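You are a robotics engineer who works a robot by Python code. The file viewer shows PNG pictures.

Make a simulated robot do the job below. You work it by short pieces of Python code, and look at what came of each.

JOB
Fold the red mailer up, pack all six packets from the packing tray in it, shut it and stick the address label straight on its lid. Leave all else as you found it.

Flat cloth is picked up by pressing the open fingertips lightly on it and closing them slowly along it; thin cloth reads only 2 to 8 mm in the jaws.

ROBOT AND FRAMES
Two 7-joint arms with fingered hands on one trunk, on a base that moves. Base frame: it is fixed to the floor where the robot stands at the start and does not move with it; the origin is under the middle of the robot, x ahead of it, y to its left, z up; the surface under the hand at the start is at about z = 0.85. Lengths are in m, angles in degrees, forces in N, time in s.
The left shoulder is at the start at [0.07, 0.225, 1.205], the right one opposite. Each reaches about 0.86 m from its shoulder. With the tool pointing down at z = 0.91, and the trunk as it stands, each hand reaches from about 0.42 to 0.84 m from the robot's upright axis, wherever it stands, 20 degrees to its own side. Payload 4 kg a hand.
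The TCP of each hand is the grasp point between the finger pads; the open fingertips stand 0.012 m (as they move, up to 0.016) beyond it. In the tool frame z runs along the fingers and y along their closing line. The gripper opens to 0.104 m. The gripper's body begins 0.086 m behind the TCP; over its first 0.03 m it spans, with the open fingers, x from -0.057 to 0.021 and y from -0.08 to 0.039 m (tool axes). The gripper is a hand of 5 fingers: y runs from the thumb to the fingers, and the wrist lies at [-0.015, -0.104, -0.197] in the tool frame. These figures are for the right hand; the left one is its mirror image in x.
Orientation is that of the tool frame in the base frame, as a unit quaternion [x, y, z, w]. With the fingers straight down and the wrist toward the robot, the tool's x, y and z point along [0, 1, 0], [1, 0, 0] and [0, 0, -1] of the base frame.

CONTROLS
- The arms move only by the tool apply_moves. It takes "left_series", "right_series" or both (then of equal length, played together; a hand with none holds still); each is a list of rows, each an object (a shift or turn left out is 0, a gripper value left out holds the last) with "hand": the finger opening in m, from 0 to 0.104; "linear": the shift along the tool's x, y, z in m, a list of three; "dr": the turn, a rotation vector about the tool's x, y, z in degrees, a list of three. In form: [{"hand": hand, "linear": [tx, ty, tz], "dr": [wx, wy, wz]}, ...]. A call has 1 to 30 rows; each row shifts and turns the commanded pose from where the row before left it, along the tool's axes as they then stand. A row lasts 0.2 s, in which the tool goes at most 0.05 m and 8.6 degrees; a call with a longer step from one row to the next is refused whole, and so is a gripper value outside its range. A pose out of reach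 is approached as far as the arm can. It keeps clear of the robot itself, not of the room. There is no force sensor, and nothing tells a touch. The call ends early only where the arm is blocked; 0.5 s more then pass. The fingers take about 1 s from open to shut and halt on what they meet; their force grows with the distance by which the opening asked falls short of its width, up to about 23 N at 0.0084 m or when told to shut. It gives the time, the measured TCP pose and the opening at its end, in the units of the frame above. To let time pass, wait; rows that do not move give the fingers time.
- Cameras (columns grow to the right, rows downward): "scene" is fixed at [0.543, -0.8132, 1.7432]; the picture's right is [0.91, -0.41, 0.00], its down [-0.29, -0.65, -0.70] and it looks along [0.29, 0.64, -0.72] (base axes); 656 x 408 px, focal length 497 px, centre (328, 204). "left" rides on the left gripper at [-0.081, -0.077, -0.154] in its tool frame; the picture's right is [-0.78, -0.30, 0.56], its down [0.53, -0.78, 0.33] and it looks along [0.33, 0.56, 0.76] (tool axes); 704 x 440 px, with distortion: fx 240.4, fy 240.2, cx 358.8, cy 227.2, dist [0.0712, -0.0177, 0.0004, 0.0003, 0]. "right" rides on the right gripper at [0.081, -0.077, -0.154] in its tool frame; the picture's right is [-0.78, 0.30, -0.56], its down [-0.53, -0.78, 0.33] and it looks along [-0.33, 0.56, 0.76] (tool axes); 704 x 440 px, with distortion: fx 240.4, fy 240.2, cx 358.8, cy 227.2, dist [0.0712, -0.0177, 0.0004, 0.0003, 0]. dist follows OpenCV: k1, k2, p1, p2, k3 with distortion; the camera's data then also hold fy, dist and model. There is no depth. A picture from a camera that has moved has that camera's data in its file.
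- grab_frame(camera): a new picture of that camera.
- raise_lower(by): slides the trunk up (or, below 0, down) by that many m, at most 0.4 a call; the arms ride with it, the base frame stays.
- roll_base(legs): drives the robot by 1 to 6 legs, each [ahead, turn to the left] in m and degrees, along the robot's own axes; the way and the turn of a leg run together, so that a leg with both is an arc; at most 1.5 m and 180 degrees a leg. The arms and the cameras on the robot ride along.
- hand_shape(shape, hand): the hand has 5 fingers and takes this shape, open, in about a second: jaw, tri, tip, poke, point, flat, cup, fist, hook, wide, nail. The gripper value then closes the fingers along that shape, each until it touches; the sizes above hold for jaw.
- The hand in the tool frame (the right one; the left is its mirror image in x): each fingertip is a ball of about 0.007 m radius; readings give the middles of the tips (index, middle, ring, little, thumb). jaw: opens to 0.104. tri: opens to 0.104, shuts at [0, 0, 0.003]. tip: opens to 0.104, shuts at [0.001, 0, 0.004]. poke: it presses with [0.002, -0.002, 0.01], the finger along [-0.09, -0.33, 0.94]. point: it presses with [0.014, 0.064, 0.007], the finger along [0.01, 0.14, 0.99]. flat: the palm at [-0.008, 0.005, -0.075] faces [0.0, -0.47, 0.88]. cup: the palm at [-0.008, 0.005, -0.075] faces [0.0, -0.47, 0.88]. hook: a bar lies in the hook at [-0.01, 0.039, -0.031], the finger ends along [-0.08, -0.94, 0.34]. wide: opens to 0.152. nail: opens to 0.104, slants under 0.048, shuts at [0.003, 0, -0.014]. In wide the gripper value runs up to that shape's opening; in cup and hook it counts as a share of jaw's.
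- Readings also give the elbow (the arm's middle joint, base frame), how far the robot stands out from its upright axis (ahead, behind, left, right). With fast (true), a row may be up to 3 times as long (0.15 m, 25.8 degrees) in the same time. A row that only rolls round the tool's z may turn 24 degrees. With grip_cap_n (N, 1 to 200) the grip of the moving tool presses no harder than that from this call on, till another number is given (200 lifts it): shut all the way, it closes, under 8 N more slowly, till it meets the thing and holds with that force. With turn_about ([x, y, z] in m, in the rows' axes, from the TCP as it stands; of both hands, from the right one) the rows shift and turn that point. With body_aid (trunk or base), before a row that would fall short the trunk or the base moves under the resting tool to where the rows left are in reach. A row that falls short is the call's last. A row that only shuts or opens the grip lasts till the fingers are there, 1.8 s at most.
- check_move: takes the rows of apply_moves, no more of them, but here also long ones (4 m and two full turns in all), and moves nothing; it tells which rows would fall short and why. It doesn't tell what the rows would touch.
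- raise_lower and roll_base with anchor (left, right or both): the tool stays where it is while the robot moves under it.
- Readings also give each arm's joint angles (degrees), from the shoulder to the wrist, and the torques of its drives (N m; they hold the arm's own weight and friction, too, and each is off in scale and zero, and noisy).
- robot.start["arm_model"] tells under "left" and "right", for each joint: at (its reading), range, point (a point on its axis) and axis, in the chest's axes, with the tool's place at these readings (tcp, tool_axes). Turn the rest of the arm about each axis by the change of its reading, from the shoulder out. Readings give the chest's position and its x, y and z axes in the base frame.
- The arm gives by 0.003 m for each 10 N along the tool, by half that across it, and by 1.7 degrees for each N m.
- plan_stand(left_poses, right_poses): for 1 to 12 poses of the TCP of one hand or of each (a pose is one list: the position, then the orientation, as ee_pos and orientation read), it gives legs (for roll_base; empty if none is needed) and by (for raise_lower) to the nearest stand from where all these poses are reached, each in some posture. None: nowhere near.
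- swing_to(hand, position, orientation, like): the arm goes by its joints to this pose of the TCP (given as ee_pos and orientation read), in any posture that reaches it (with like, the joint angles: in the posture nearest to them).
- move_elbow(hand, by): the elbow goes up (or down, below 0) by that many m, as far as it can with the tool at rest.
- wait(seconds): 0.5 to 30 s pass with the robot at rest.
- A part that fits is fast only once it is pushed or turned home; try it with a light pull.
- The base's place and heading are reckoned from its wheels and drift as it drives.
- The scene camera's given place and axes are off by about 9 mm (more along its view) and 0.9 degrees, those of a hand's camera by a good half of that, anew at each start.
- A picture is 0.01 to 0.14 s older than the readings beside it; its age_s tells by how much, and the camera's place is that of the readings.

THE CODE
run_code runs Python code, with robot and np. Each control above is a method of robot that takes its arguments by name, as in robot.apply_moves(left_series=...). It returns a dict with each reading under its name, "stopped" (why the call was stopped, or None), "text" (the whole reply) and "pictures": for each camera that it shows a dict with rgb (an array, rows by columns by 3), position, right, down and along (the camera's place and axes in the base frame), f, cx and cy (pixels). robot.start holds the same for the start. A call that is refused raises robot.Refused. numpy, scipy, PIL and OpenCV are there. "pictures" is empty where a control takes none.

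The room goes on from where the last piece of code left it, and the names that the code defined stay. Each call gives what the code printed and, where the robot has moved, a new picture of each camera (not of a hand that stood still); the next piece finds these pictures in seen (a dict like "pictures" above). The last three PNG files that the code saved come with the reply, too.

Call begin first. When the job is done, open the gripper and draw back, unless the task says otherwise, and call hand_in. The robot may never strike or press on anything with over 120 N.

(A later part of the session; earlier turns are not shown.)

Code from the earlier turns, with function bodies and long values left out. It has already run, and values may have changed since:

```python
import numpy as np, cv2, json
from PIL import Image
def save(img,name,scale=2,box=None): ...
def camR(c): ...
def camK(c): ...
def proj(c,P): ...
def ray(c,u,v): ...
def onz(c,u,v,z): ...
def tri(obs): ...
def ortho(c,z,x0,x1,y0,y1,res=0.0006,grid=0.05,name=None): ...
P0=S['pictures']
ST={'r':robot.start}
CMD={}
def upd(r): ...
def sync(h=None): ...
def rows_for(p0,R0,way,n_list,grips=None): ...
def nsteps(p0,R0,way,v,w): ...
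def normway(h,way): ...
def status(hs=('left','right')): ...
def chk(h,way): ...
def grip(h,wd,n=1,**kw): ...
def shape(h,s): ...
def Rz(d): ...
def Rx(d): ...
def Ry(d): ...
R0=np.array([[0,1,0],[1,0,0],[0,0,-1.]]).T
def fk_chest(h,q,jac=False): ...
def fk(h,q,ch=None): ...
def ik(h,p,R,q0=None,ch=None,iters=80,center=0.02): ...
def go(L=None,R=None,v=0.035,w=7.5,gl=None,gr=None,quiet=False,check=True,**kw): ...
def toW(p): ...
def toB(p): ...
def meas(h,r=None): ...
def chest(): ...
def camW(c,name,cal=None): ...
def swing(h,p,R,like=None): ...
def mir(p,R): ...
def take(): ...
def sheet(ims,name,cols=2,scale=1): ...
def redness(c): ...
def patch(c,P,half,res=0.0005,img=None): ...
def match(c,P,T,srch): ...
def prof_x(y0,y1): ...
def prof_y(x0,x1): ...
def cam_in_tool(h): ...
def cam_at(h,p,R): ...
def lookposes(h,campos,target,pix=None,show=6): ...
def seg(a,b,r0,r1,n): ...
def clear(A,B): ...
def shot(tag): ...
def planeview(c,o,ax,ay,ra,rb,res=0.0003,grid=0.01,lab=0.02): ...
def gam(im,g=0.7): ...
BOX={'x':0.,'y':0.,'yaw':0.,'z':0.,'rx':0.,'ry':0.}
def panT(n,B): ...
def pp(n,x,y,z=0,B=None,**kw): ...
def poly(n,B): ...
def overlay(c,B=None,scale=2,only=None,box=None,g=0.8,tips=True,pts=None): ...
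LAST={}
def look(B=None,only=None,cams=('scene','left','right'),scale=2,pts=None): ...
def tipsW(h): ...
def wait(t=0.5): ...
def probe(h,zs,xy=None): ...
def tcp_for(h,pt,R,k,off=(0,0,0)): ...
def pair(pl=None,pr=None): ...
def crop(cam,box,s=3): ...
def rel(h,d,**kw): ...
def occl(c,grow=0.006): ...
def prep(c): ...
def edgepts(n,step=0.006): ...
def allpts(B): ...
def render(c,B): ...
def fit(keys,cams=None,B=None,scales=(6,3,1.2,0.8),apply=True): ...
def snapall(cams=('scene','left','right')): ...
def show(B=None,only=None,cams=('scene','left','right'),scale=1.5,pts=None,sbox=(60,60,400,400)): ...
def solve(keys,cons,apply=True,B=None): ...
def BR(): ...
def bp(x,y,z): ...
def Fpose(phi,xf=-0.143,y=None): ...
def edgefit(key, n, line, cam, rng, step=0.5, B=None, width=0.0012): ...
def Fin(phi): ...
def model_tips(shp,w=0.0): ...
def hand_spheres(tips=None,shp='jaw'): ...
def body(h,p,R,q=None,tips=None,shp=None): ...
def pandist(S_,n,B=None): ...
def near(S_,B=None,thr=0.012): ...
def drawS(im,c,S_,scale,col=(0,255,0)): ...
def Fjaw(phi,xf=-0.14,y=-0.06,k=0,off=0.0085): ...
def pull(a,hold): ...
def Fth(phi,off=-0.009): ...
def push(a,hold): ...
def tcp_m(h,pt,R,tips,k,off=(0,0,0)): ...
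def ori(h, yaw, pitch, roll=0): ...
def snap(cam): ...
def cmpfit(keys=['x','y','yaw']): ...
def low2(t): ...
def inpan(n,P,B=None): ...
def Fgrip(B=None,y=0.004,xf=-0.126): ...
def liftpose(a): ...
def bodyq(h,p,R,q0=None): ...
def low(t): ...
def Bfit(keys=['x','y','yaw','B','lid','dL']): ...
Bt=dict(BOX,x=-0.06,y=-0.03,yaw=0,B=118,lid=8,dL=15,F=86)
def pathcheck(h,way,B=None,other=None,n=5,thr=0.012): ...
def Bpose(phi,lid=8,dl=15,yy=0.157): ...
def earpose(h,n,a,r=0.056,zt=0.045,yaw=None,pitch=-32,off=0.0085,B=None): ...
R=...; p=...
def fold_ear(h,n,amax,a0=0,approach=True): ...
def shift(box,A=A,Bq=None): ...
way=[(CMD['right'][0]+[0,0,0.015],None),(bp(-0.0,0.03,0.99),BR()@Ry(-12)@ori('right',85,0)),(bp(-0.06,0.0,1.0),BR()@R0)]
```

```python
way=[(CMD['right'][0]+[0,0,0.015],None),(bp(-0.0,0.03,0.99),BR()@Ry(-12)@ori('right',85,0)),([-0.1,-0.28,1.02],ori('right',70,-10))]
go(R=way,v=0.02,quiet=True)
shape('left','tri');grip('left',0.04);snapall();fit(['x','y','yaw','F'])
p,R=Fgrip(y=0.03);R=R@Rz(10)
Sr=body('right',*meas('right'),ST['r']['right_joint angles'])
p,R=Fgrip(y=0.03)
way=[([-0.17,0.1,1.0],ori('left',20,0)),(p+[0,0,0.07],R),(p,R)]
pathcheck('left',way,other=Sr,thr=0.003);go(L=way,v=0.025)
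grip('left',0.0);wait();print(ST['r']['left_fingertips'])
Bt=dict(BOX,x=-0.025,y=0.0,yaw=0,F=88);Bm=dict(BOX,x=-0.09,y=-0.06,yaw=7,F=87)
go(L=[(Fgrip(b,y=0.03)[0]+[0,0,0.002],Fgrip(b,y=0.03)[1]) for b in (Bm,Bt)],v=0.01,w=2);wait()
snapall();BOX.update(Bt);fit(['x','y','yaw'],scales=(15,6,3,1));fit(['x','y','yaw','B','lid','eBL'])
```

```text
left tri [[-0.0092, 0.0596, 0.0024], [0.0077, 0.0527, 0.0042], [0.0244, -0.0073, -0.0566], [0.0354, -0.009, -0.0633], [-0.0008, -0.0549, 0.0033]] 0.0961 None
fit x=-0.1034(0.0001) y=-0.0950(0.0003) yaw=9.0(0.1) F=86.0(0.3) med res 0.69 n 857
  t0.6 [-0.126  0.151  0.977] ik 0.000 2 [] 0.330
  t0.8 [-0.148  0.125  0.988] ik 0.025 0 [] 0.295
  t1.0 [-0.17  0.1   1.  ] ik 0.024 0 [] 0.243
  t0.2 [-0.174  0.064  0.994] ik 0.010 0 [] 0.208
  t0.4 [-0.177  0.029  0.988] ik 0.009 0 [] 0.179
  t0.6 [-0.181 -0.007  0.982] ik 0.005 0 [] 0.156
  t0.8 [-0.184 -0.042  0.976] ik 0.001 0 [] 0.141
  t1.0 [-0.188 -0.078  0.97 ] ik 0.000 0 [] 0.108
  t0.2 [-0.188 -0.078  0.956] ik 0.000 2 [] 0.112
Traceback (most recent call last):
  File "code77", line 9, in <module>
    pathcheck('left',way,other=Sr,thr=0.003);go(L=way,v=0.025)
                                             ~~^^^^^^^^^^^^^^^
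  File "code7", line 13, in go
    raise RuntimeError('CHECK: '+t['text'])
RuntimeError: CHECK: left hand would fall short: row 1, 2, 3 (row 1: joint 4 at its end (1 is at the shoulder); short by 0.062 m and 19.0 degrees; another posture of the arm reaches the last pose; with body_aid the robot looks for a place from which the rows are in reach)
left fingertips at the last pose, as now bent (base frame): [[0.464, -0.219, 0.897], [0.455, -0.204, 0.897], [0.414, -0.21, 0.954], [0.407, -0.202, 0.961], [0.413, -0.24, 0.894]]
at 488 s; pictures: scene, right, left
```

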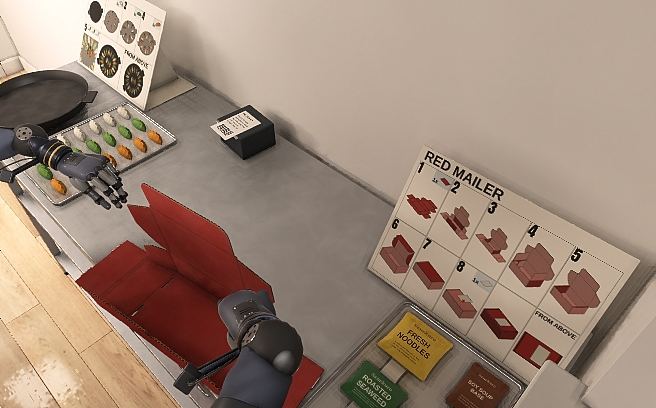

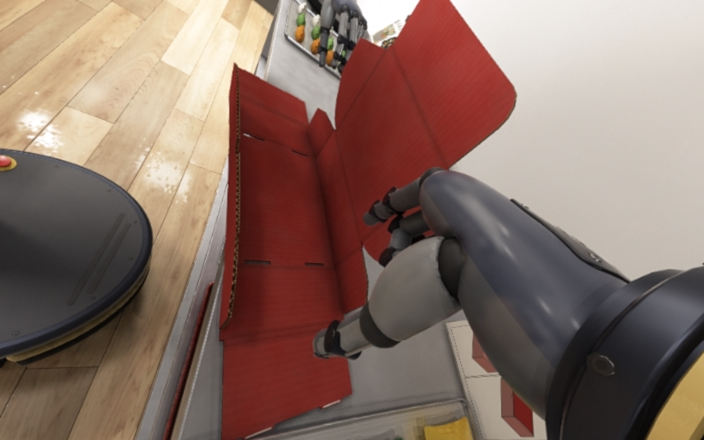

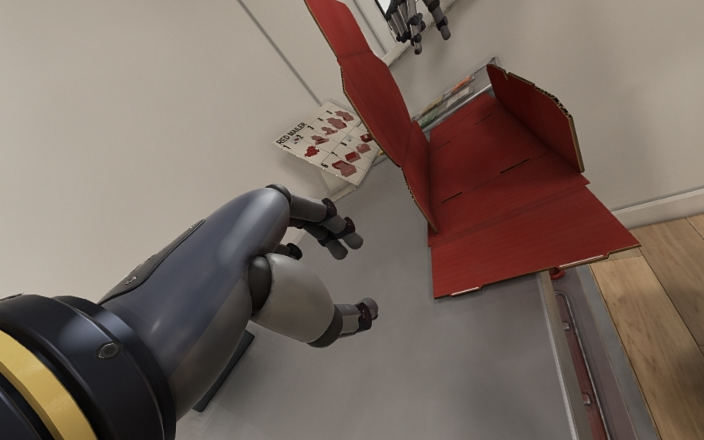

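```python
r=upd(robot.raise_lower(by=0.12,anchor='both'));wait();sync();print(chest()[0])
p,R=Fgrip(y=0.03)
way=[([-0.16,0.08,0.99],ori('left',20,0)),(p+[0,0,0.06],R),(p,R)]
pathcheck('left',way,other=Sr,thr=0.003);go(L=way,v=0.025)
grip('left',0.0);wait();print(ST['r']['left_fingertips'])
Bt=dict(BOX,x=-0.025,y=0.0,yaw=0,F=88);Bm=dict(BOX,x=-0.09,y=-0.06,yaw=7,F=87)
go(L=[(Fgrip(b,y=0.03)[0]+[0,0,0.002],Fgrip(b,y=0.03)[1]) for b in (Bm,Bt)],v=0.01,w=2);wait()
snapall();BOX.update(Bt);fit(['x','y','yaw'],scales=(15,6,3,1));fit(['x','y','yaw','B','lid','eBL'])
```

```text
[-0.5327  0.013   1.3351]
left pos [-0.1885 -0.0783  0.9012] err mm [-1.  -0.4  1.5] ang 0.5 w 0.0394 tri q [14.4, -0.5, -73.8, 103.1, -27.8, -101.3, 76.4]
[[-0.01, 0.0024, 0.0043], [0.0109, 0.0041, 0.0031], [0.0247, -0.0059, -0.0632], [0.0358, -0.007, -0.0693], [0.0004, -0.0084, 0.0032]]
left pos [-0.1035  0.0288  0.9043] err mm [ 0.2 -1.2  2.5] ang 0.3 w 0.0 tri q [20.1, 18.4, -61.4, 111.9, -8.6, -87.5, 63.6]
fit x=-0.0337(0.0002) y=-0.0112(0.0004) yaw=-7.7(0.1) med res 1.32 n 592
fit x=-0.0343(0.0003) y=-0.0075(0.0005) yaw=-7.1(0.1) B=88.5(0.6) lid=3.1(0.8) eBL=9.8(1.4) med res 0.95 n 609
at 502 s; pictures: scene, left
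```

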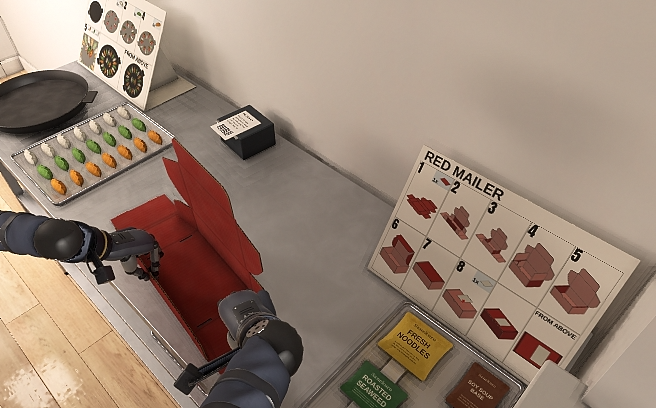

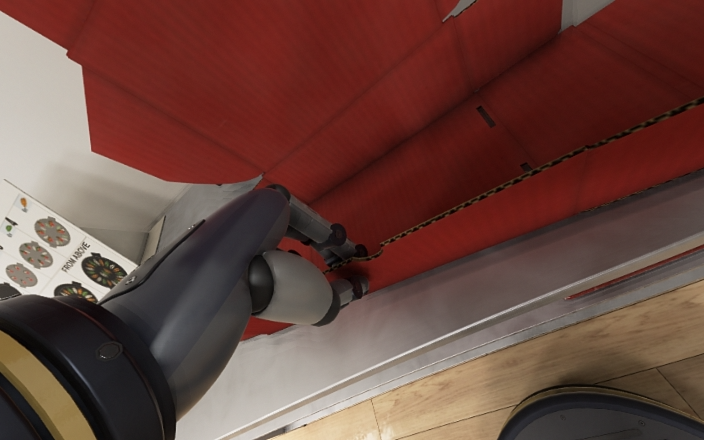

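```python
p,R=CMD['left'];go(L=(p+[0,0,-0.002],Rz(6)@R),w=2,quiet=True);wait();grip('left',0.012);grip('left',0.04)
rel('left',[0,0,0.06],quiet=True);go(L=[([-0.1,0.2,1.0],ori('left',30,-10)),([-0.06,0.24,1.0],ori('left',75,-30))],quiet=True);shape('left','point')
shape('right','wide');grip('right',0.12)
snapall();BOX.update(yaw=0,y=0,x=-0.028);fit(['x','y','yaw'],scales=(15,6,3,1));fit(['x','y','yaw','B','lid','eBL','F','dL']);print(ST['r']['right_fingertips'])
def spanpose(h,y,z):
    R=BR()@R0;t=np.array(ST['r'][h+'_fingertips']);mid=np.array([0,(t[:3,1].max()+t[4,1])/2,t[[0,1,4],2].max()])
    return bp(0,y,z)-R@mid,R
p,R=spanpose('right',0.045,0.860)
way=[(p+[-0.03,-0.1,0.13],R),(p+[-0.02,0,0.11],R),(p+[-0.004,0,0.07],R),(p+[0,0,0.04],R),(p+[0,0,0.008],R)]
pathcheck('right',way,thr=0.004,n=3);chk('right',way)
```

```text
left point [[-0.0134, 0.0645, -0.0006], [0.0088, -0.0065, -0.0525], [0.0258, -0.0114, -0.0559], [0.0368, -0.0098, -0.0616], [-0.0185, 0.0326, -0.0284]] 0.0 None
right wide [[0.0061, 0.0831, -0.0134], [-0.0115, 0.0767, -0.0113], [-0.0274, 0.0797, -0.0144], [-0.0464, 0.0695, -0.0289], [-0.0005, -0.0824, -0.0139]] 0.1513 None
fit x=-0.0333(0.0002) y=-0.0086(0.0002) yaw=-6.1(0.1) med res 0.79 n 969
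fit x=-0.0327(0.0002) y=-0.0086(0.0002) yaw=-6.1(0.1) B=90.1(0.4) lid=1.6(0.5) eBL=10.9(0.9) F=84.8(0.9) dL=8.1(0.9) med res 0.64 n 968
[[0.0059, 0.0659, -0.0025], [-0.0114, 0.0667, -0.0015], [-0.0269, 0.0686, -0.004], [-0.0434, 0.0654, -0.0242], [0.0002, -0.0679, -0.0036]]
  t1.0 [-0.032  0.036  0.929] ik 0.000 33 ['F 4#72', 'lid 4#53'] 1.000
  t0.3 [-0.031  0.036  0.919] ik 0.000 34 ['F 4#72', 'B 2#53'] 1.000
  t0.7 [-0.03   0.036  0.909] ik 0.000 34 ['B 1#53'] 1.000
  t1.0 [-0.028  0.036  0.899] ik 0.000 34 ['B -0#53'] 1.000
  t0.3 [-0.028  0.036  0.888] ik 0.000 34 ['F 4#72', 'B 0#53'] 1.000
  t0.7 [-0.028  0.036  0.877] ik 0.000 33 ['F 3#72', 'B 0#53'] 1.000
  t1.0 [-0.028  0.036  0.866] ik 0.000 33 ['F 2#72', 'B 0#53'] 1.000
every row is in reach
right fingertips at the last pose, as now bent (base frame): [[0.602, -0.035, 0.868], [0.608, -0.051, 0.867], [0.613, -0.066, 0.87], [0.615, -0.082, 0.891], [0.475, -0.078, 0.869]]
at 514 s; pictures: scene, right, left
```

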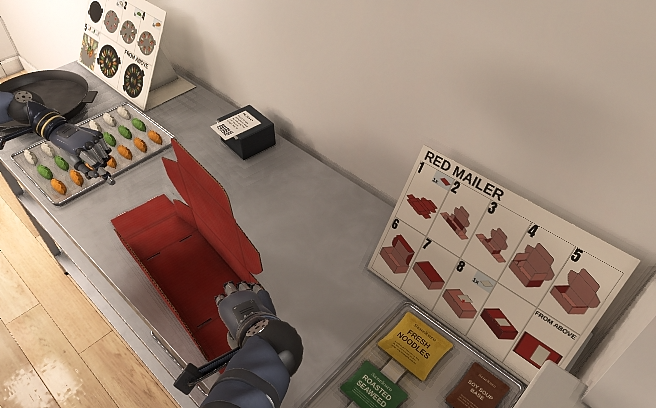

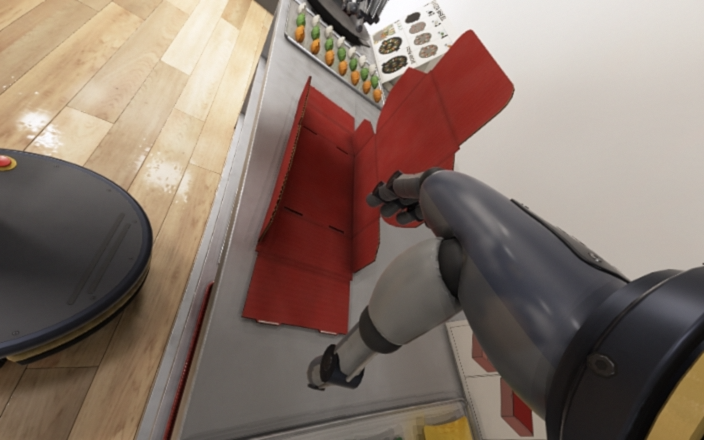

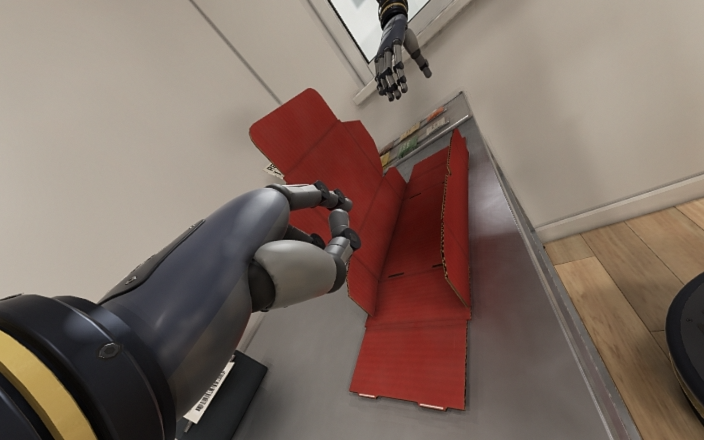

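```python
grip('right',0.10)
way=[(p+[-0.03,-0.1,0.13],R),(p+[-0.012,0,0.11],R),(p+[-0.002,0,0.06],R),(p+[0,0,0.018],R)]
go(R=way,v=0.025,quiet=True);grip('right',0.121)
BOX.update(yaw=1,y=-0.005,x=-0.035);p,R=spanpose('right',0.045,0.860);go(R=(p+[0,0,0.01],R),w=2,v=0.005,quiet=True)
go(R=(p+[0,0,-0.011],R),v=0.004);wait();print(ST['r']['right_joint torques'],tipsW('right')[:,2])
snapall();fit(['x','y','yaw'],scales=(15,6,3,1));fit(['x','y','yaw','B','lid','eBL','F','dL']);print([inpan('base',t) for t in tipsW('right')])
```

```text
right pos [-0.0351  0.0393  0.8577] err mm [ 0.6 -0.6  9.4] ang 1.3 w 0.1245 wide q [61.5, 10.3, -106.8, 86.6, 20.6, -70.4, 99.1]
[8.76, 0.22, 0.68, -1.61, 0.44, 0.21, -0.25] [0.8597 0.8601 0.8643 0.8837 0.8597]
fit x=-0.0389(0.0002) y=-0.0090(0.0004) yaw=-4.0(0.1) med res 1.87 n 577
fit x=-0.0388(0.0002) y=-0.0091(0.0003) yaw=-4.1(0.1) B=76.6(0.5) lid=3.2(0.7) eBL=10.7(0.9) F=84.5(0.3) dL=-31.2(1.1) med res 0.73 n 643
[array([0.0621, 0.0623, 0.0086]), array([0.0678, 0.0448, 0.009 ]), array([0.069 , 0.0296, 0.0132]), array([0.0686, 0.0141, 0.0326]), array([-0.0649,  0.0449,  0.0091])]
at 525 s; pictures: scene, right
```

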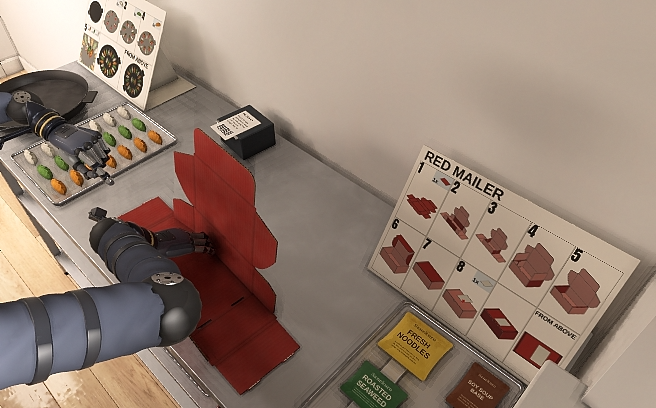

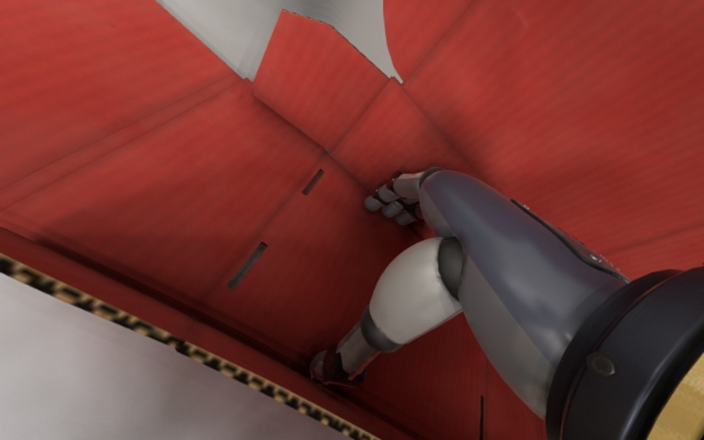

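```python
BOX['dL']=8
def ear_in(h,n,a0):
    K=h[0].upper();p,R,b=earpose(h,n,a0,off=0.016);out=R@np.array([0,1,0.]);out[2]=0;out/=np.linalg.norm(out)
    way=[(p-out*0.04+[0,0,0.03],R),(p-out*0.035,R),(p,R)];pathcheck(h,way,thr=0.004,other=bodym(oth(h)));go(**{K:way},v=0.025,quiet=True)
def oth(h): return 'left' if h=='right' else 'right'
def bodym(h): return body(h,*meas(h),ST['r'][h+'_joint angles'])
def ear_to(h,n,angs,name='a.png',hold=0.5,**kw):
    K=h[0].upper();way=[earpose(h,n,a_,**kw)[:2] for a_ in angs]
    cl=min(clear(bodyq(h,*w_)[0],bodym(oth(h))) for w_ in way)
    if cl<0.004: raise RuntimeError('hands too near %.3f'%cl)
    go(**{K:way},v=0.008,quiet=True);wait(hold)
    snapall();BOX[n]=angs[-1];fit(['x','y','yaw'],scales=(6,3,1));print('clear %.3f tip'%cl,inpan(n,tipsW(h)[0]))
    if name: Image.fromarray(np.concatenate([overlay(LAST['left'],scale=1.3),overlay(LAST['right'],scale=1.3)],1)).save(name)
ear_in('left','eBL',10);ear_to('left','eBL',[12,25,40,55])
```

```text
t1.0 [0.078 0.25  0.889] ik 0.034 3 [] 0.143
  t0.2 [0.078 0.249 0.883] ik 0.039 20 [] 0.141
  t0.4 [0.078 0.248 0.877] ik 0.039 3 [] 0.140
  t0.6 [0.078 0.247 0.871] ik 0.044 20 [] 0.138
  t0.8 [0.079 0.246 0.865] ik 0.044 3 [] 0.137
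  t1.0 [0.079 0.245 0.859] ik 0.049 20 [] 0.135
  t0.2 [0.079 0.238 0.859] ik 0.044 3 [] 0.129
  t0.4 [0.079 0.231 0.859] ik 0.046 20 [] 0.122
  t0.6 [0.079 0.224 0.859] ik 0.041 3 [] 0.116
  t0.8 [0.079 0.217 0.859] ik 0.043 20 [] 0.109
  t1.0 [0.079 0.21  0.859] ik 0.038 3 [] 0.103
Traceback (most recent call last):
  File "code81", line 15, in <module>
    ear_in('left','eBL',10);ear_to('left','eBL',[12,25,40,55])
    ~~~~~~^^^^^^^^^^^^^^^^^
  File "code81", line 5, in ear_in
    way=[(p-out*0.04+[0,0,0.03],R),(p-out*0.035,R),(p,R)];pathcheck(h,way,thr=0.004,other=bodym(oth(h)));go(**{K:way},v=0.025,quiet=True)
                                                                                                         ~~^^^^^^^^^^^^^^^^^^^^^^^^^^^^^^
  File "code7", line 13, in go
    raise RuntimeError('CHECK: '+t['text'])
RuntimeError: CHECK: left hand would fall short: row 1, 2, 3 (row 1: the arm is stretched; short by 0.029 m and 2.0 degrees; the last pose is in reach with the trunk moved by -0.1 m; with body_aid the robot looks for a place from which the rows are in reach)
left fingertips at the last pose, as now bent (base frame): [[0.58, 0.089, 0.895], [0.566, 0.18, 0.905], [0.579, 0.191, 0.908], [0.589, 0.198, 0.912], [0.56, 0.125, 0.9]]
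at 525 s; pictures: scene
```

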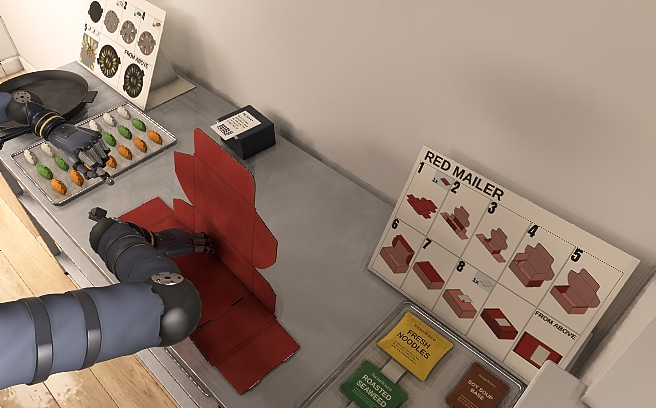

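```python
def trunk(by):
    r=upd(robot.raise_lower(by=by,anchor='both'));wait();sync();print(r['stopped'],chest()[0])
rel('right',[0,0,0.014],v=0.005,quiet=True);trunk(-0.12);grip('right',0.113)
snapall();fit(['x','y','yaw','B'],scales=(6,3,1))
p,R=spanpose('right',0.045,0.860);go(R=(p+[0,0,0.004],R),w=2,v=0.005,quiet=True);go(R=(p+[0,0,-0.011],R),v=0.004);wait()
snapall();fit(['x','y','yaw','B','lid','eBL','F'],scales=(6,3,1));print([inpan('base',t) for t in tipsW('right')])
ear_in('left','eBL',10);ear_to('left','eBL',[12,25,40,55])
```

```text
None [-0.5334  0.0137  1.2168]
fit x=-0.0386(0.0002) y=-0.0067(0.0002) yaw=-5.2(0.1) B=75.4(0.1) med res 0.67 n 578
right pos [-0.0345  0.0388  0.8566] err mm [-0.2  0.8  8.6] ang 1.2 w 0.1206 wide q [71.0, 12.6, -98.7, 100.3, 31.3, -86.1, 99.5]
fit x=-0.0376(0.0002) y=-0.0065(0.0004) yaw=-5.5(0.1) B=78.0(0.5) lid=0.9(0.7) eBL=11.3(1.2) F=82.6(0.2) med res 0.66 n 566
[array([0.0679, 0.0526, 0.0104]), array([0.0675, 0.0353, 0.0091]), array([0.0681, 0.0191, 0.0135]), array([0.066 , 0.0036, 0.0327]), array([-0.0669,  0.0465,  0.0079])]
  t0.6 [0.085 0.247 0.872] ik 0.002 5 [] 0.145
  t0.8 [0.085 0.246 0.866] ik 0.004 10 [] 0.144
  t1.0 [0.085 0.245 0.86 ] ik 0.011 0 [] 0.133
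  t0.2 [0.085 0.238 0.86 ] ik 0.004 9 [] 0.136
  t0.4 [0.085 0.231 0.86 ] ik 0.001 5 [] 0.130
Traceback (most recent call last):
  File "code82", line 8, in <module>
    ear_in('left','eBL',10);ear_to('left','eBL',[12,25,40,55])
    ~~~~~~^^^^^^^^^^^^^^^^^
  File "code81", line 5, in ear_in
    way=[(p-out*0.04+[0,0,0.03],R),(p-out*0.035,R),(p,R)];pathcheck(h,way,thr=0.004,other=bodym(oth(h)));go(**{K:way},v=0.025,quiet=True)
                                                                                                         ~~^^^^^^^^^^^^^^^^^^^^^^^^^^^^^^
  File "code7", line 13, in go
    raise RuntimeError('CHECK: '+t['text'])
RuntimeError: CHECK: left hand would fall short: row 2 (row 2: the arm is stretched; short by 0.008 m and 0.0 degrees; another posture of the arm reaches the last pose; with body_aid the robot looks for a place from which the rows are in reach)
left fingertips at the last pose, as now bent (base frame): [[0.584, 0.091, 0.893], [0.572, 0.182, 0.903], [0.585, 0.193, 0.906], [0.595, 0.2, 0.91], [0.565, 0.127, 0.898]]
at 537 s; pictures: scene, right
```

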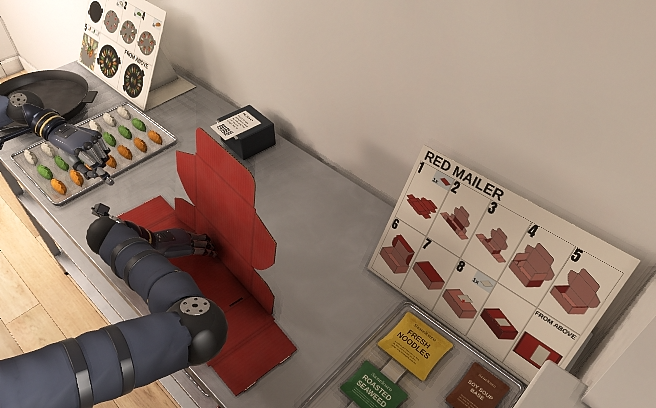

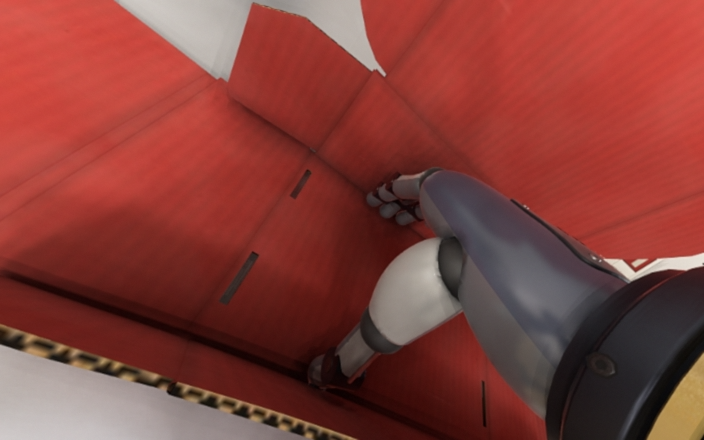

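```python
def earpose(h,n,a,r=0.056,zt=0.045,yaw=None,pitch=-32,off=0.0085,B=None):
    s_=1 if n[-1]=='L' else -1;f=-1 if n[1]=='F' else 1;b=dict(B or BOX);b[n]=a
    if yaw is None: yaw=np.interp(a,[0,60,120],[76,64,58]) if f>0 else np.interp(a,[0,60,120],[55,70,85])
    R=BR()@ori(h,yaw,pitch)
    return tcp_for(h,pp(n,f*(0.0768+zt),s_*(0.115+r),-off,B=b),R,0),R,b
ear_in('left','eBL',10);ear_to('left','eBL',[12,25,40,55])
```

```text
fit x=-0.0379(0.0002) y=-0.0063(0.0002) yaw=-5.5(0.1) med res 1.60 n 562
clear 0.084 tip [ 0.1205  0.1712 -0.0082]
at 544 s; pictures: scene, right, left, a.png
```

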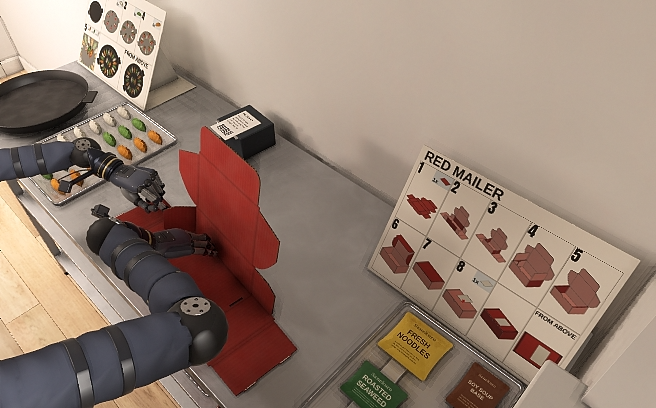

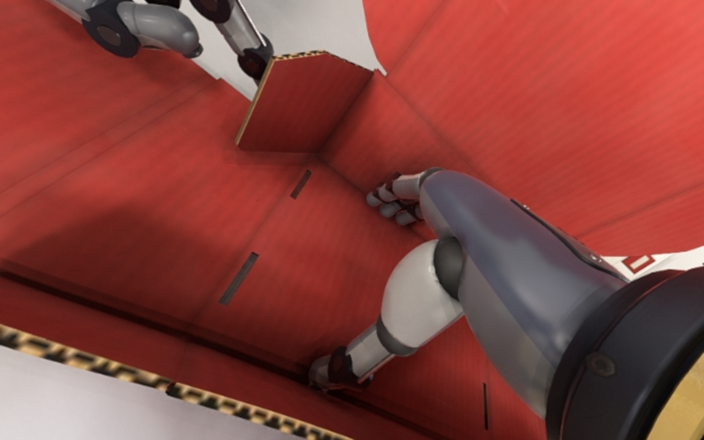

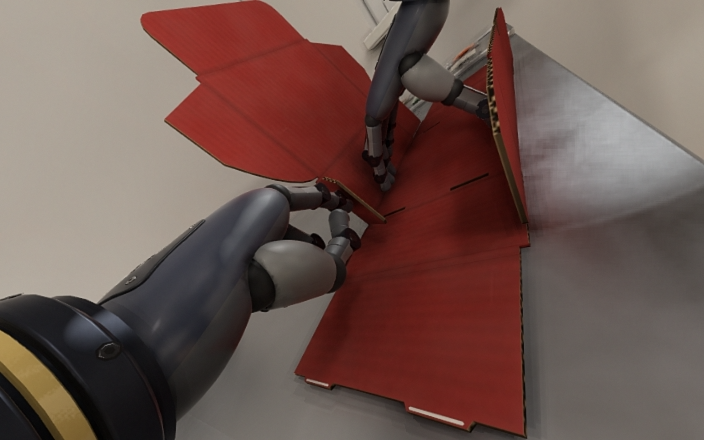

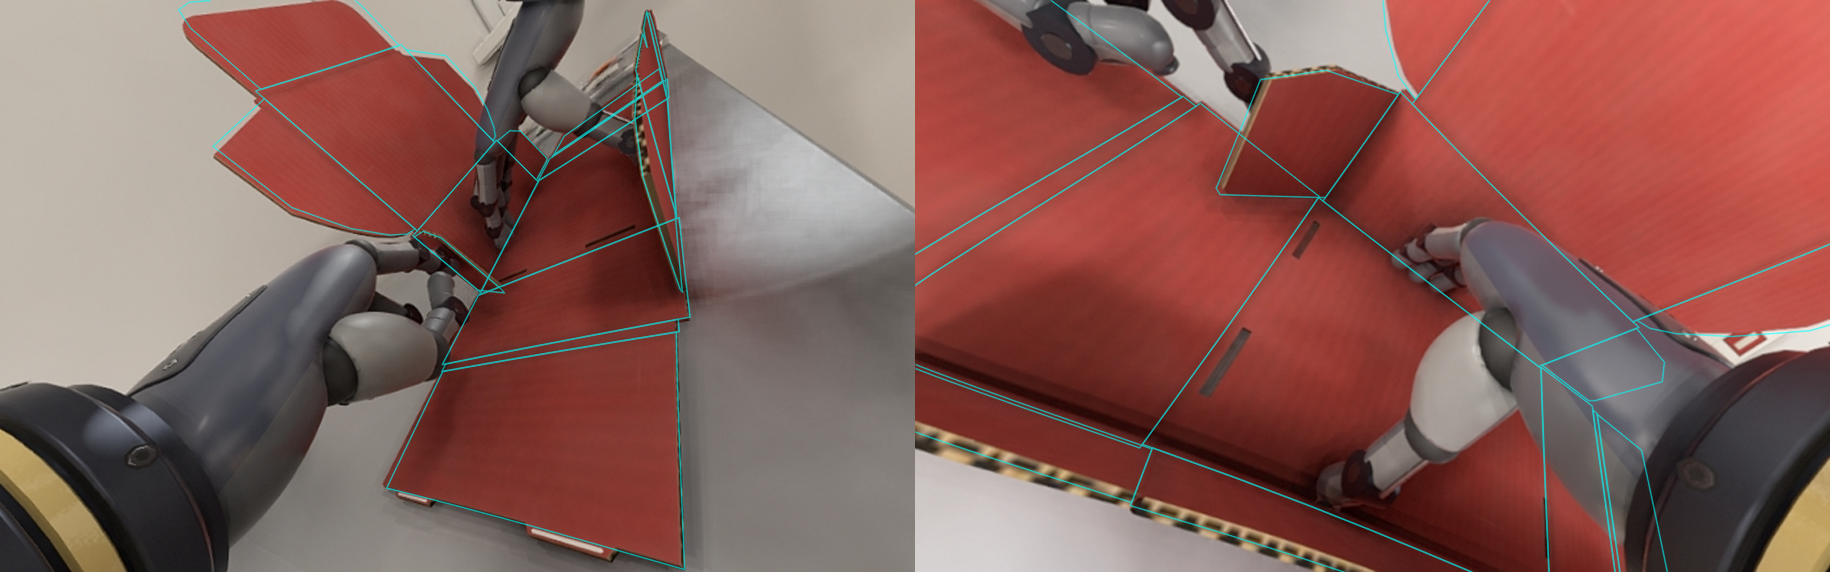

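```python
def earangle(n,cams=('left','right'),rng=(40,140)):
    s_=1 if n[-1]=='L' else -1;f=-1 if n[1]=='F' else 1
    return [(c_,)+edgefit(n,n,((f*0.084,s_*0.187),(f*0.136,s_*0.187)),c_,rng)+edgefit(n,n,((f*0.153,s_*0.115),(f*0.149,s_*0.163)),c_,rng) for c_ in cams]
ear_to('left','eBL',[70,85,100,112,121],hold=1.5)
ear_to('left','eBL',[105,90,72],name='b.png',off=0.012);print(earangle('eBL'))
```

```text
fit x=-0.0381(0.0002) y=-0.0083(0.0005) yaw=-5.5(0.1) med res 1.91 n 489
clear 0.025 tip [ 0.1204  0.1699 -0.0121]
fit x=-0.0380(0.0002) y=-0.0065(0.0003) yaw=-5.5(0.1) med res 1.84 n 540
clear 0.041 tip [ 0.121   0.1691 -0.0092]
[('left', np.float64(84.0), 0.157, 0.026, np.float64(139.5), 0.059, 0.05), ('right', np.float64(85.5), 0.218, 0.054, np.float64(84.5), 0.187, 0.063)]
at 551 s; pictures: scene, left, a.png, b.png
```

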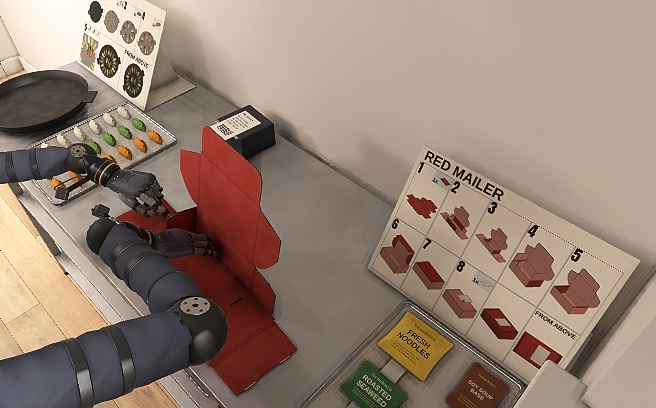

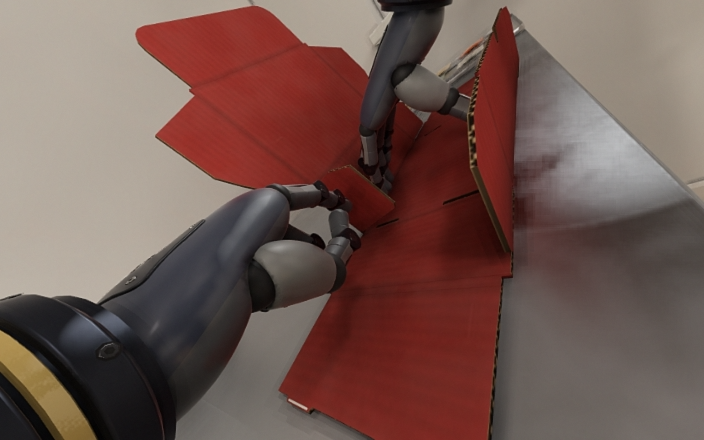

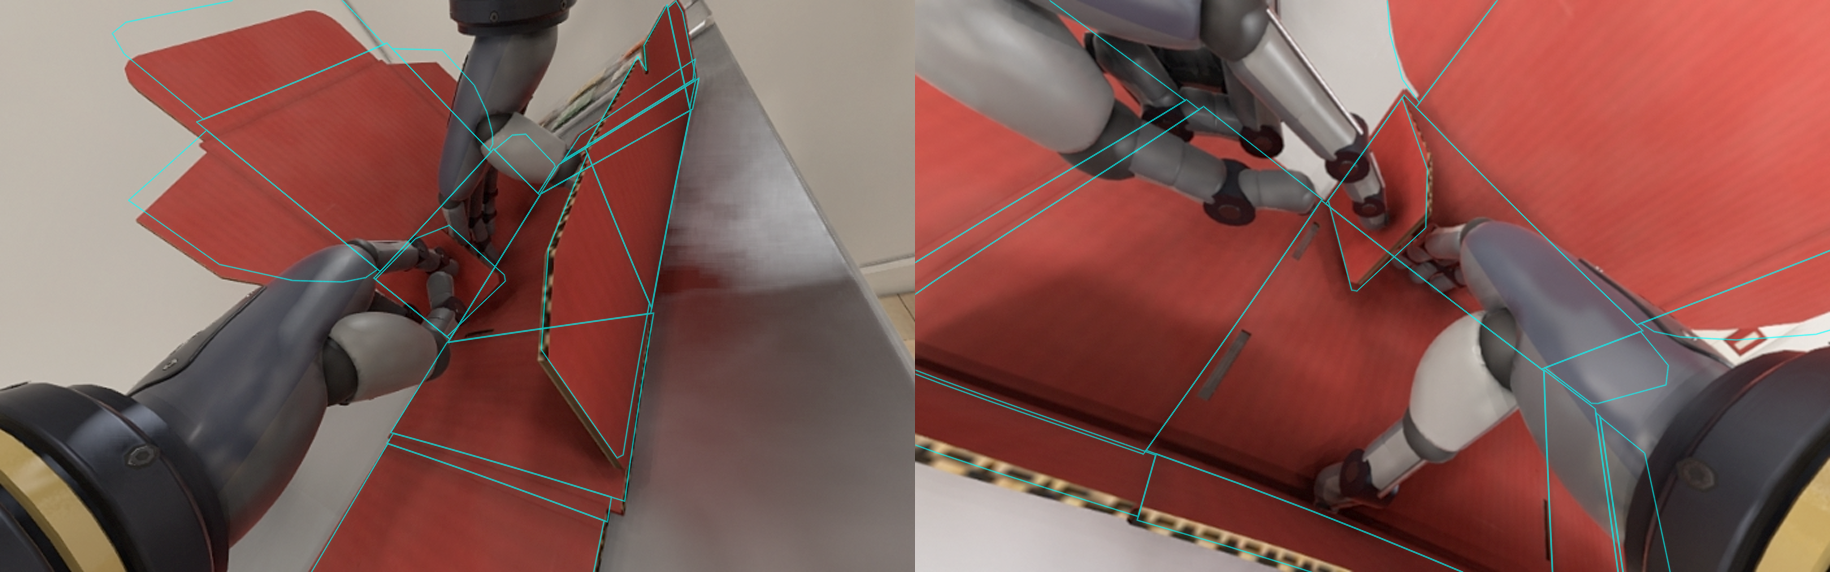

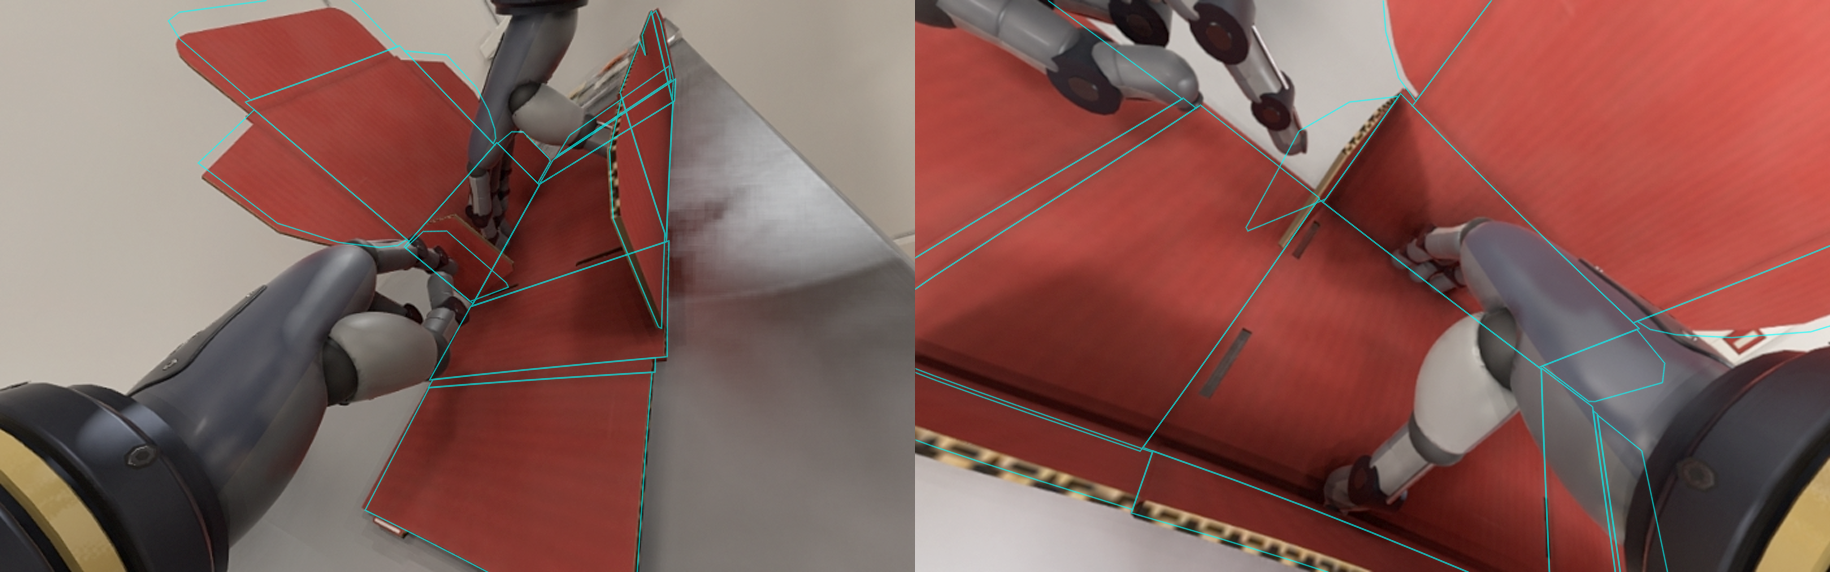

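```python
BOX['eBL']=85;fit(['x','y','yaw','B','lid','F','tuck'],scales=(6,3,1))
way=[(CMD['left'][0]+[0,0.07,0.0],None),(CMD['left'][0]+[-0.02,0.09,0.09],None)];pathcheck('left',way,thr=0.004);go(L=way,quiet=True)
p,R,b=earpose('left','eFL',0,off=0.016)
way=[(p+[-0.03,0.04,0.10],R)];pathcheck('left',way,thr=0.004,other=bodym('right'));go(L=way,quiet=True)
ear_in('left','eFL',0);ear_to('left','eFL',[3,15,30,45,60])
ear_to('left','eFL',[75,90,105,115,123],hold=1.5,name='b.png')
ear_to('left','eFL',[105,90,72],name='c.png',off=0.012);print(earangle('eFL'))
```

```text
fit x=-0.0382(0.0002) y=-0.0066(0.0002) yaw=-5.5(0.1) B=74.0(0.5) lid=1.9(0.7) F=83.4(0.3) tuck=0.4(0.6) med res 0.75 n 582
  t0.8 [-0.133  0.268  0.96 ] ik 0.024 0 [] 0.054
  t1.0 [-0.163  0.267  0.96 ] ik 0.018 0 [] 0.059
fit x=-0.0375(0.0002) y=-0.0072(0.0002) yaw=-5.7(0.1) med res 0.85 n 591
clear 0.081 tip [-0.1225  0.1706 -0.0088]
fit x=-0.0357(0.0002) y=-0.0050(0.0002) yaw=-5.5(0.1) med res 0.91 n 566
clear 0.032 tip [-0.1203  0.1717 -0.0043]
fit x=-0.0371(0.0002) y=-0.0069(0.0002) yaw=-5.4(0.1) med res 0.71 n 604
clear 0.054 tip [-0.1214  0.1744 -0.0129]
[('left', np.float64(137.5), 0.07, 0.034, np.float64(88.5), 0.084, 0.073), ('right', np.float64(90.5), 0.196, 0.066, np.float64(89.0), 0.242, 0.067)]
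at 568 s; pictures: scene, left, a.png, b.png, c.png
```

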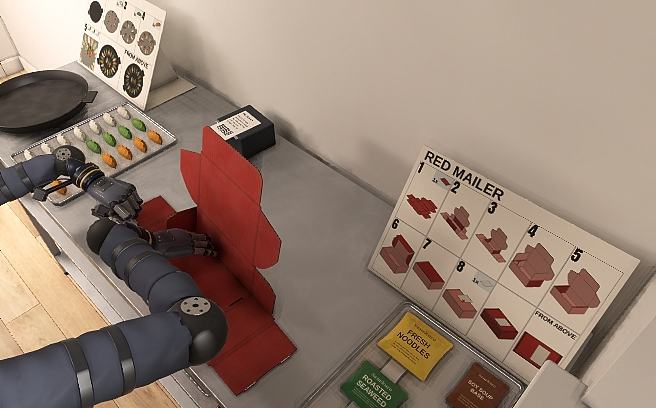

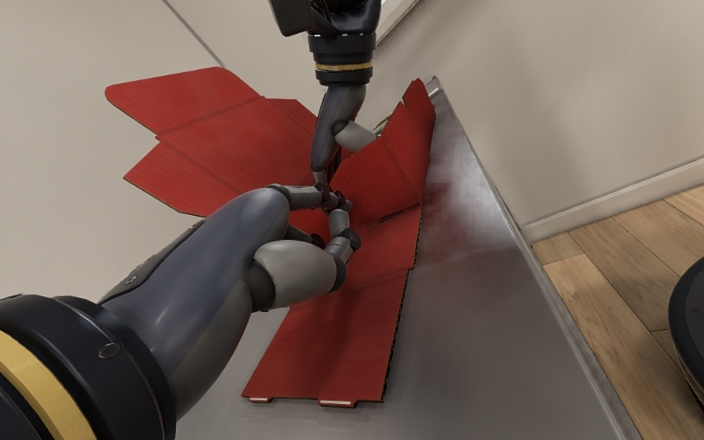

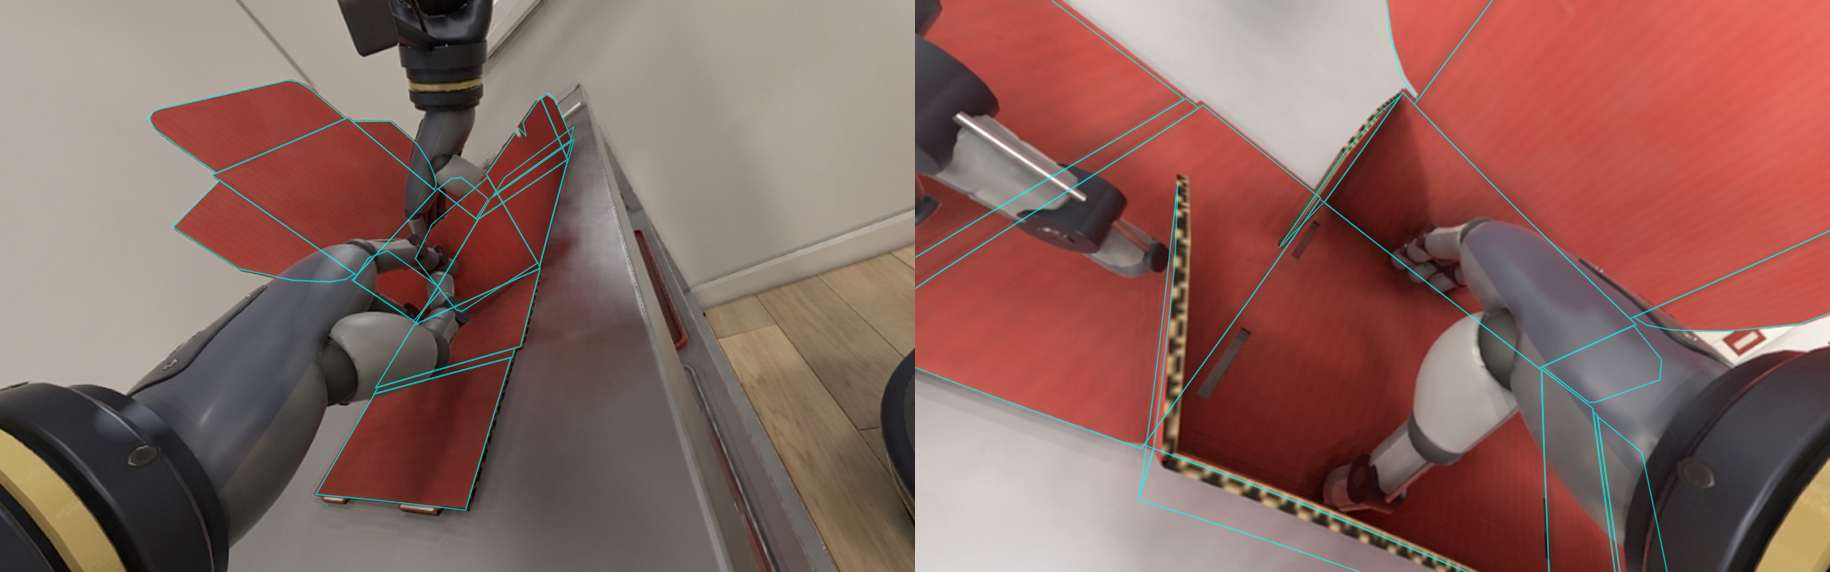

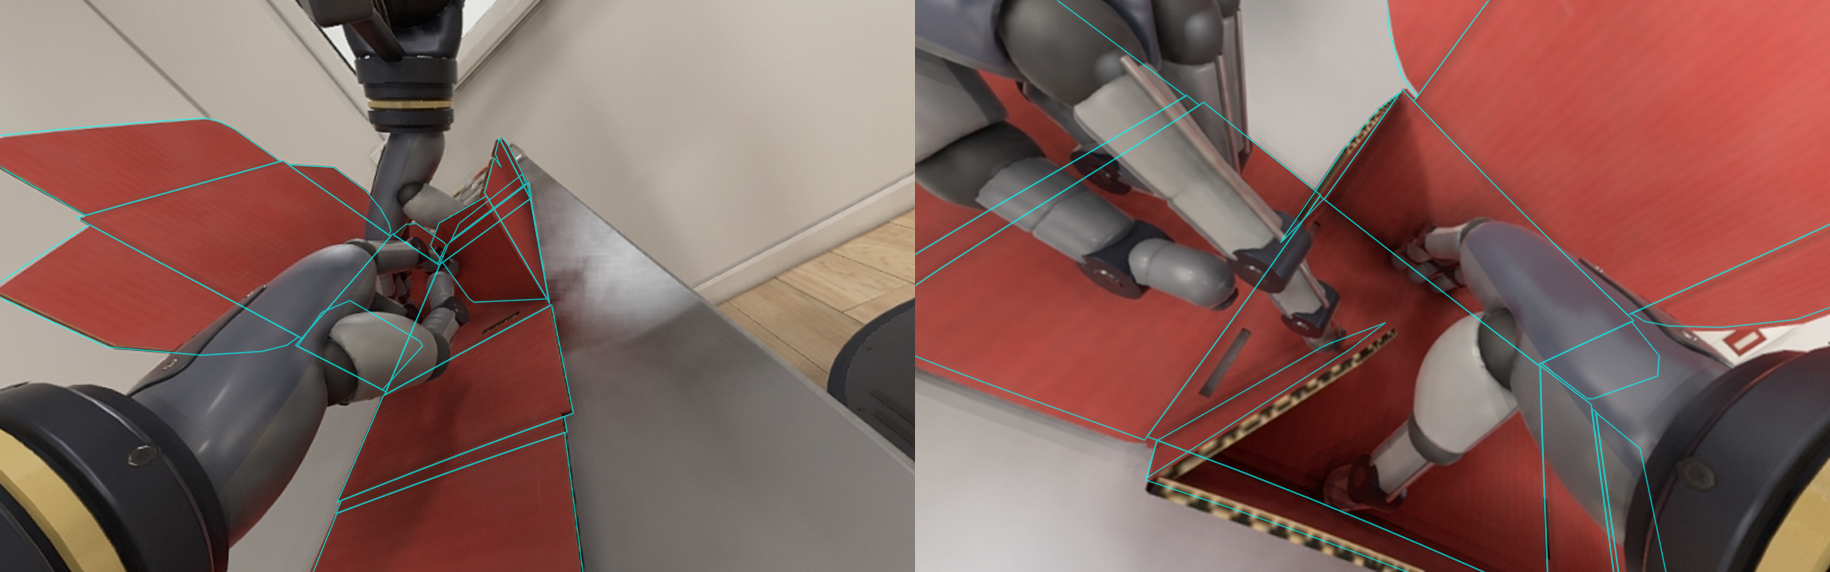

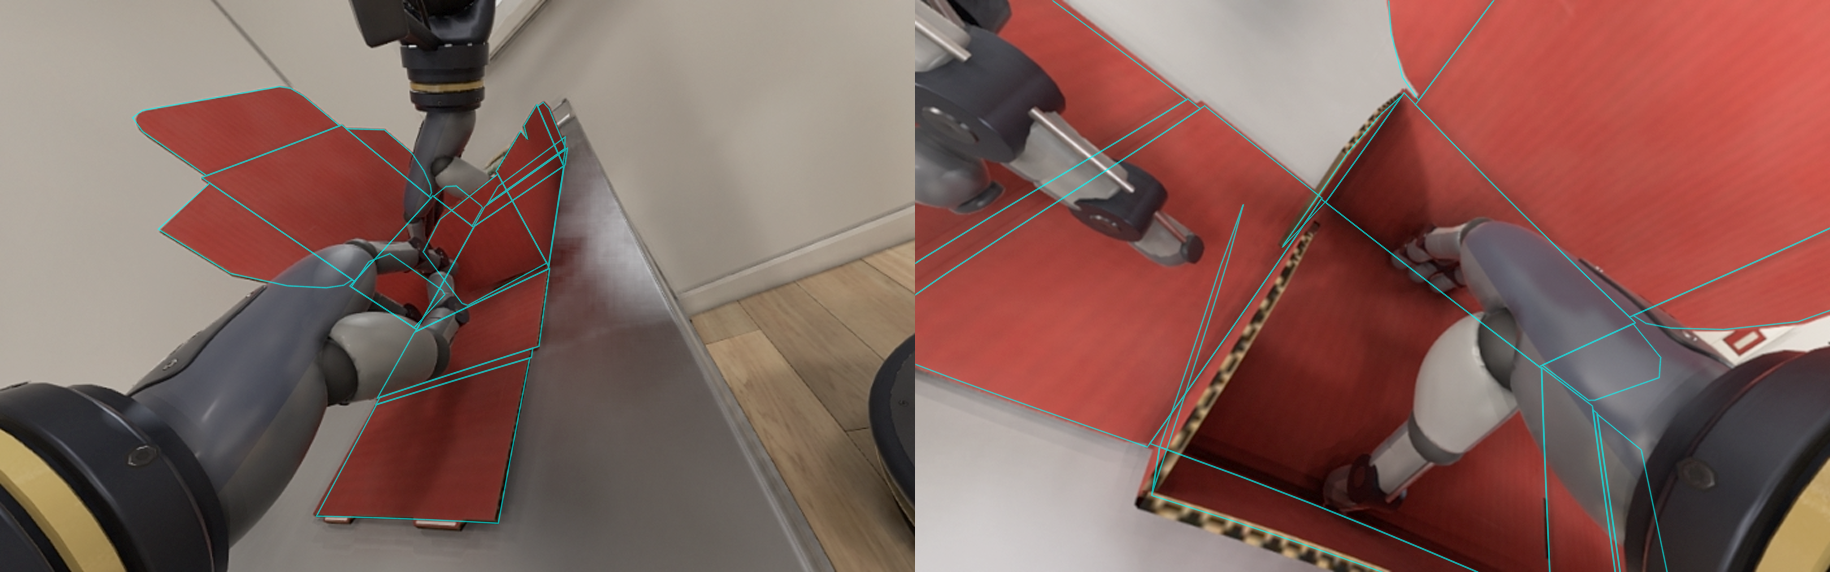

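```python
BOX['eFL']=90
way=[(CMD['left'][0]+[0,0.05,0.02],None),([-0.05,0.26,1.02],ori('left',50,-15))];go(L=way,quiet=True)
rel('right',[0,0,0.016],v=0.005,quiet=True);grip('right',0.09)
p=CMD['right'][0];way=[(p+[-0.003,0,0.05],None),(p+[-0.02,-0.02,0.12],None),([-0.07,-0.2,1.0],ori('right',30,-5)),([-0.05,-0.24,1.0],ori('right',70,-30))]
pathcheck('right',way,thr=0.003);go(R=way,quiet=True)
shape('right','point');shape('left','wide');grip('left',0.095)
snapall();BOX['B']=85;fit(['x','y','yaw','B','lid','F','dL','dR'],scales=(12,6,3,1));print(earangle('eFL'),earangle('eBL'));show(cams=('left','right'))
```

```text
right point [[0.014, 0.0682, -0.0015], [-0.0104, -0.007, -0.0558], [-0.0252, -0.0117, -0.0574], [-0.0377, -0.0103, -0.0594], [0.0194, 0.0331, -0.028]] 0.0001 None
left wide [[-0.0059, 0.0815, -0.0135], [0.0108, 0.0762, -0.0098], [0.0293, 0.0751, -0.0123], [0.0465, 0.0675, -0.0258], [-0.0028, -0.0802, -0.0116]] 0.1266 None
fit x=-0.0380(0.0002) y=-0.0059(0.0003) yaw=-5.7(0.1) B=79.3(0.5) lid=1.7(0.6) F=83.1(0.2) dL=8.9(0.7) dR=-0.7(0.8) med res 0.73 n 996
[('left', np.float64(112.5), 0.087, 0.075, np.float64(89.5), 0.16, 0.082), ('right', np.float64(107.5), 0.054, 0.046, np.float64(108.5), 0.052, 0.037)] [('left', np.float64(85.5), 0.142, 0.067, np.float64(84.0), 0.11, 0.07), ('right', np.float64(84.5), 0.064, 0.048, np.float64(112.0), 0.041, 0.031)]
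at 580 s; pictures: scene, right, left, a.png, b.png
```

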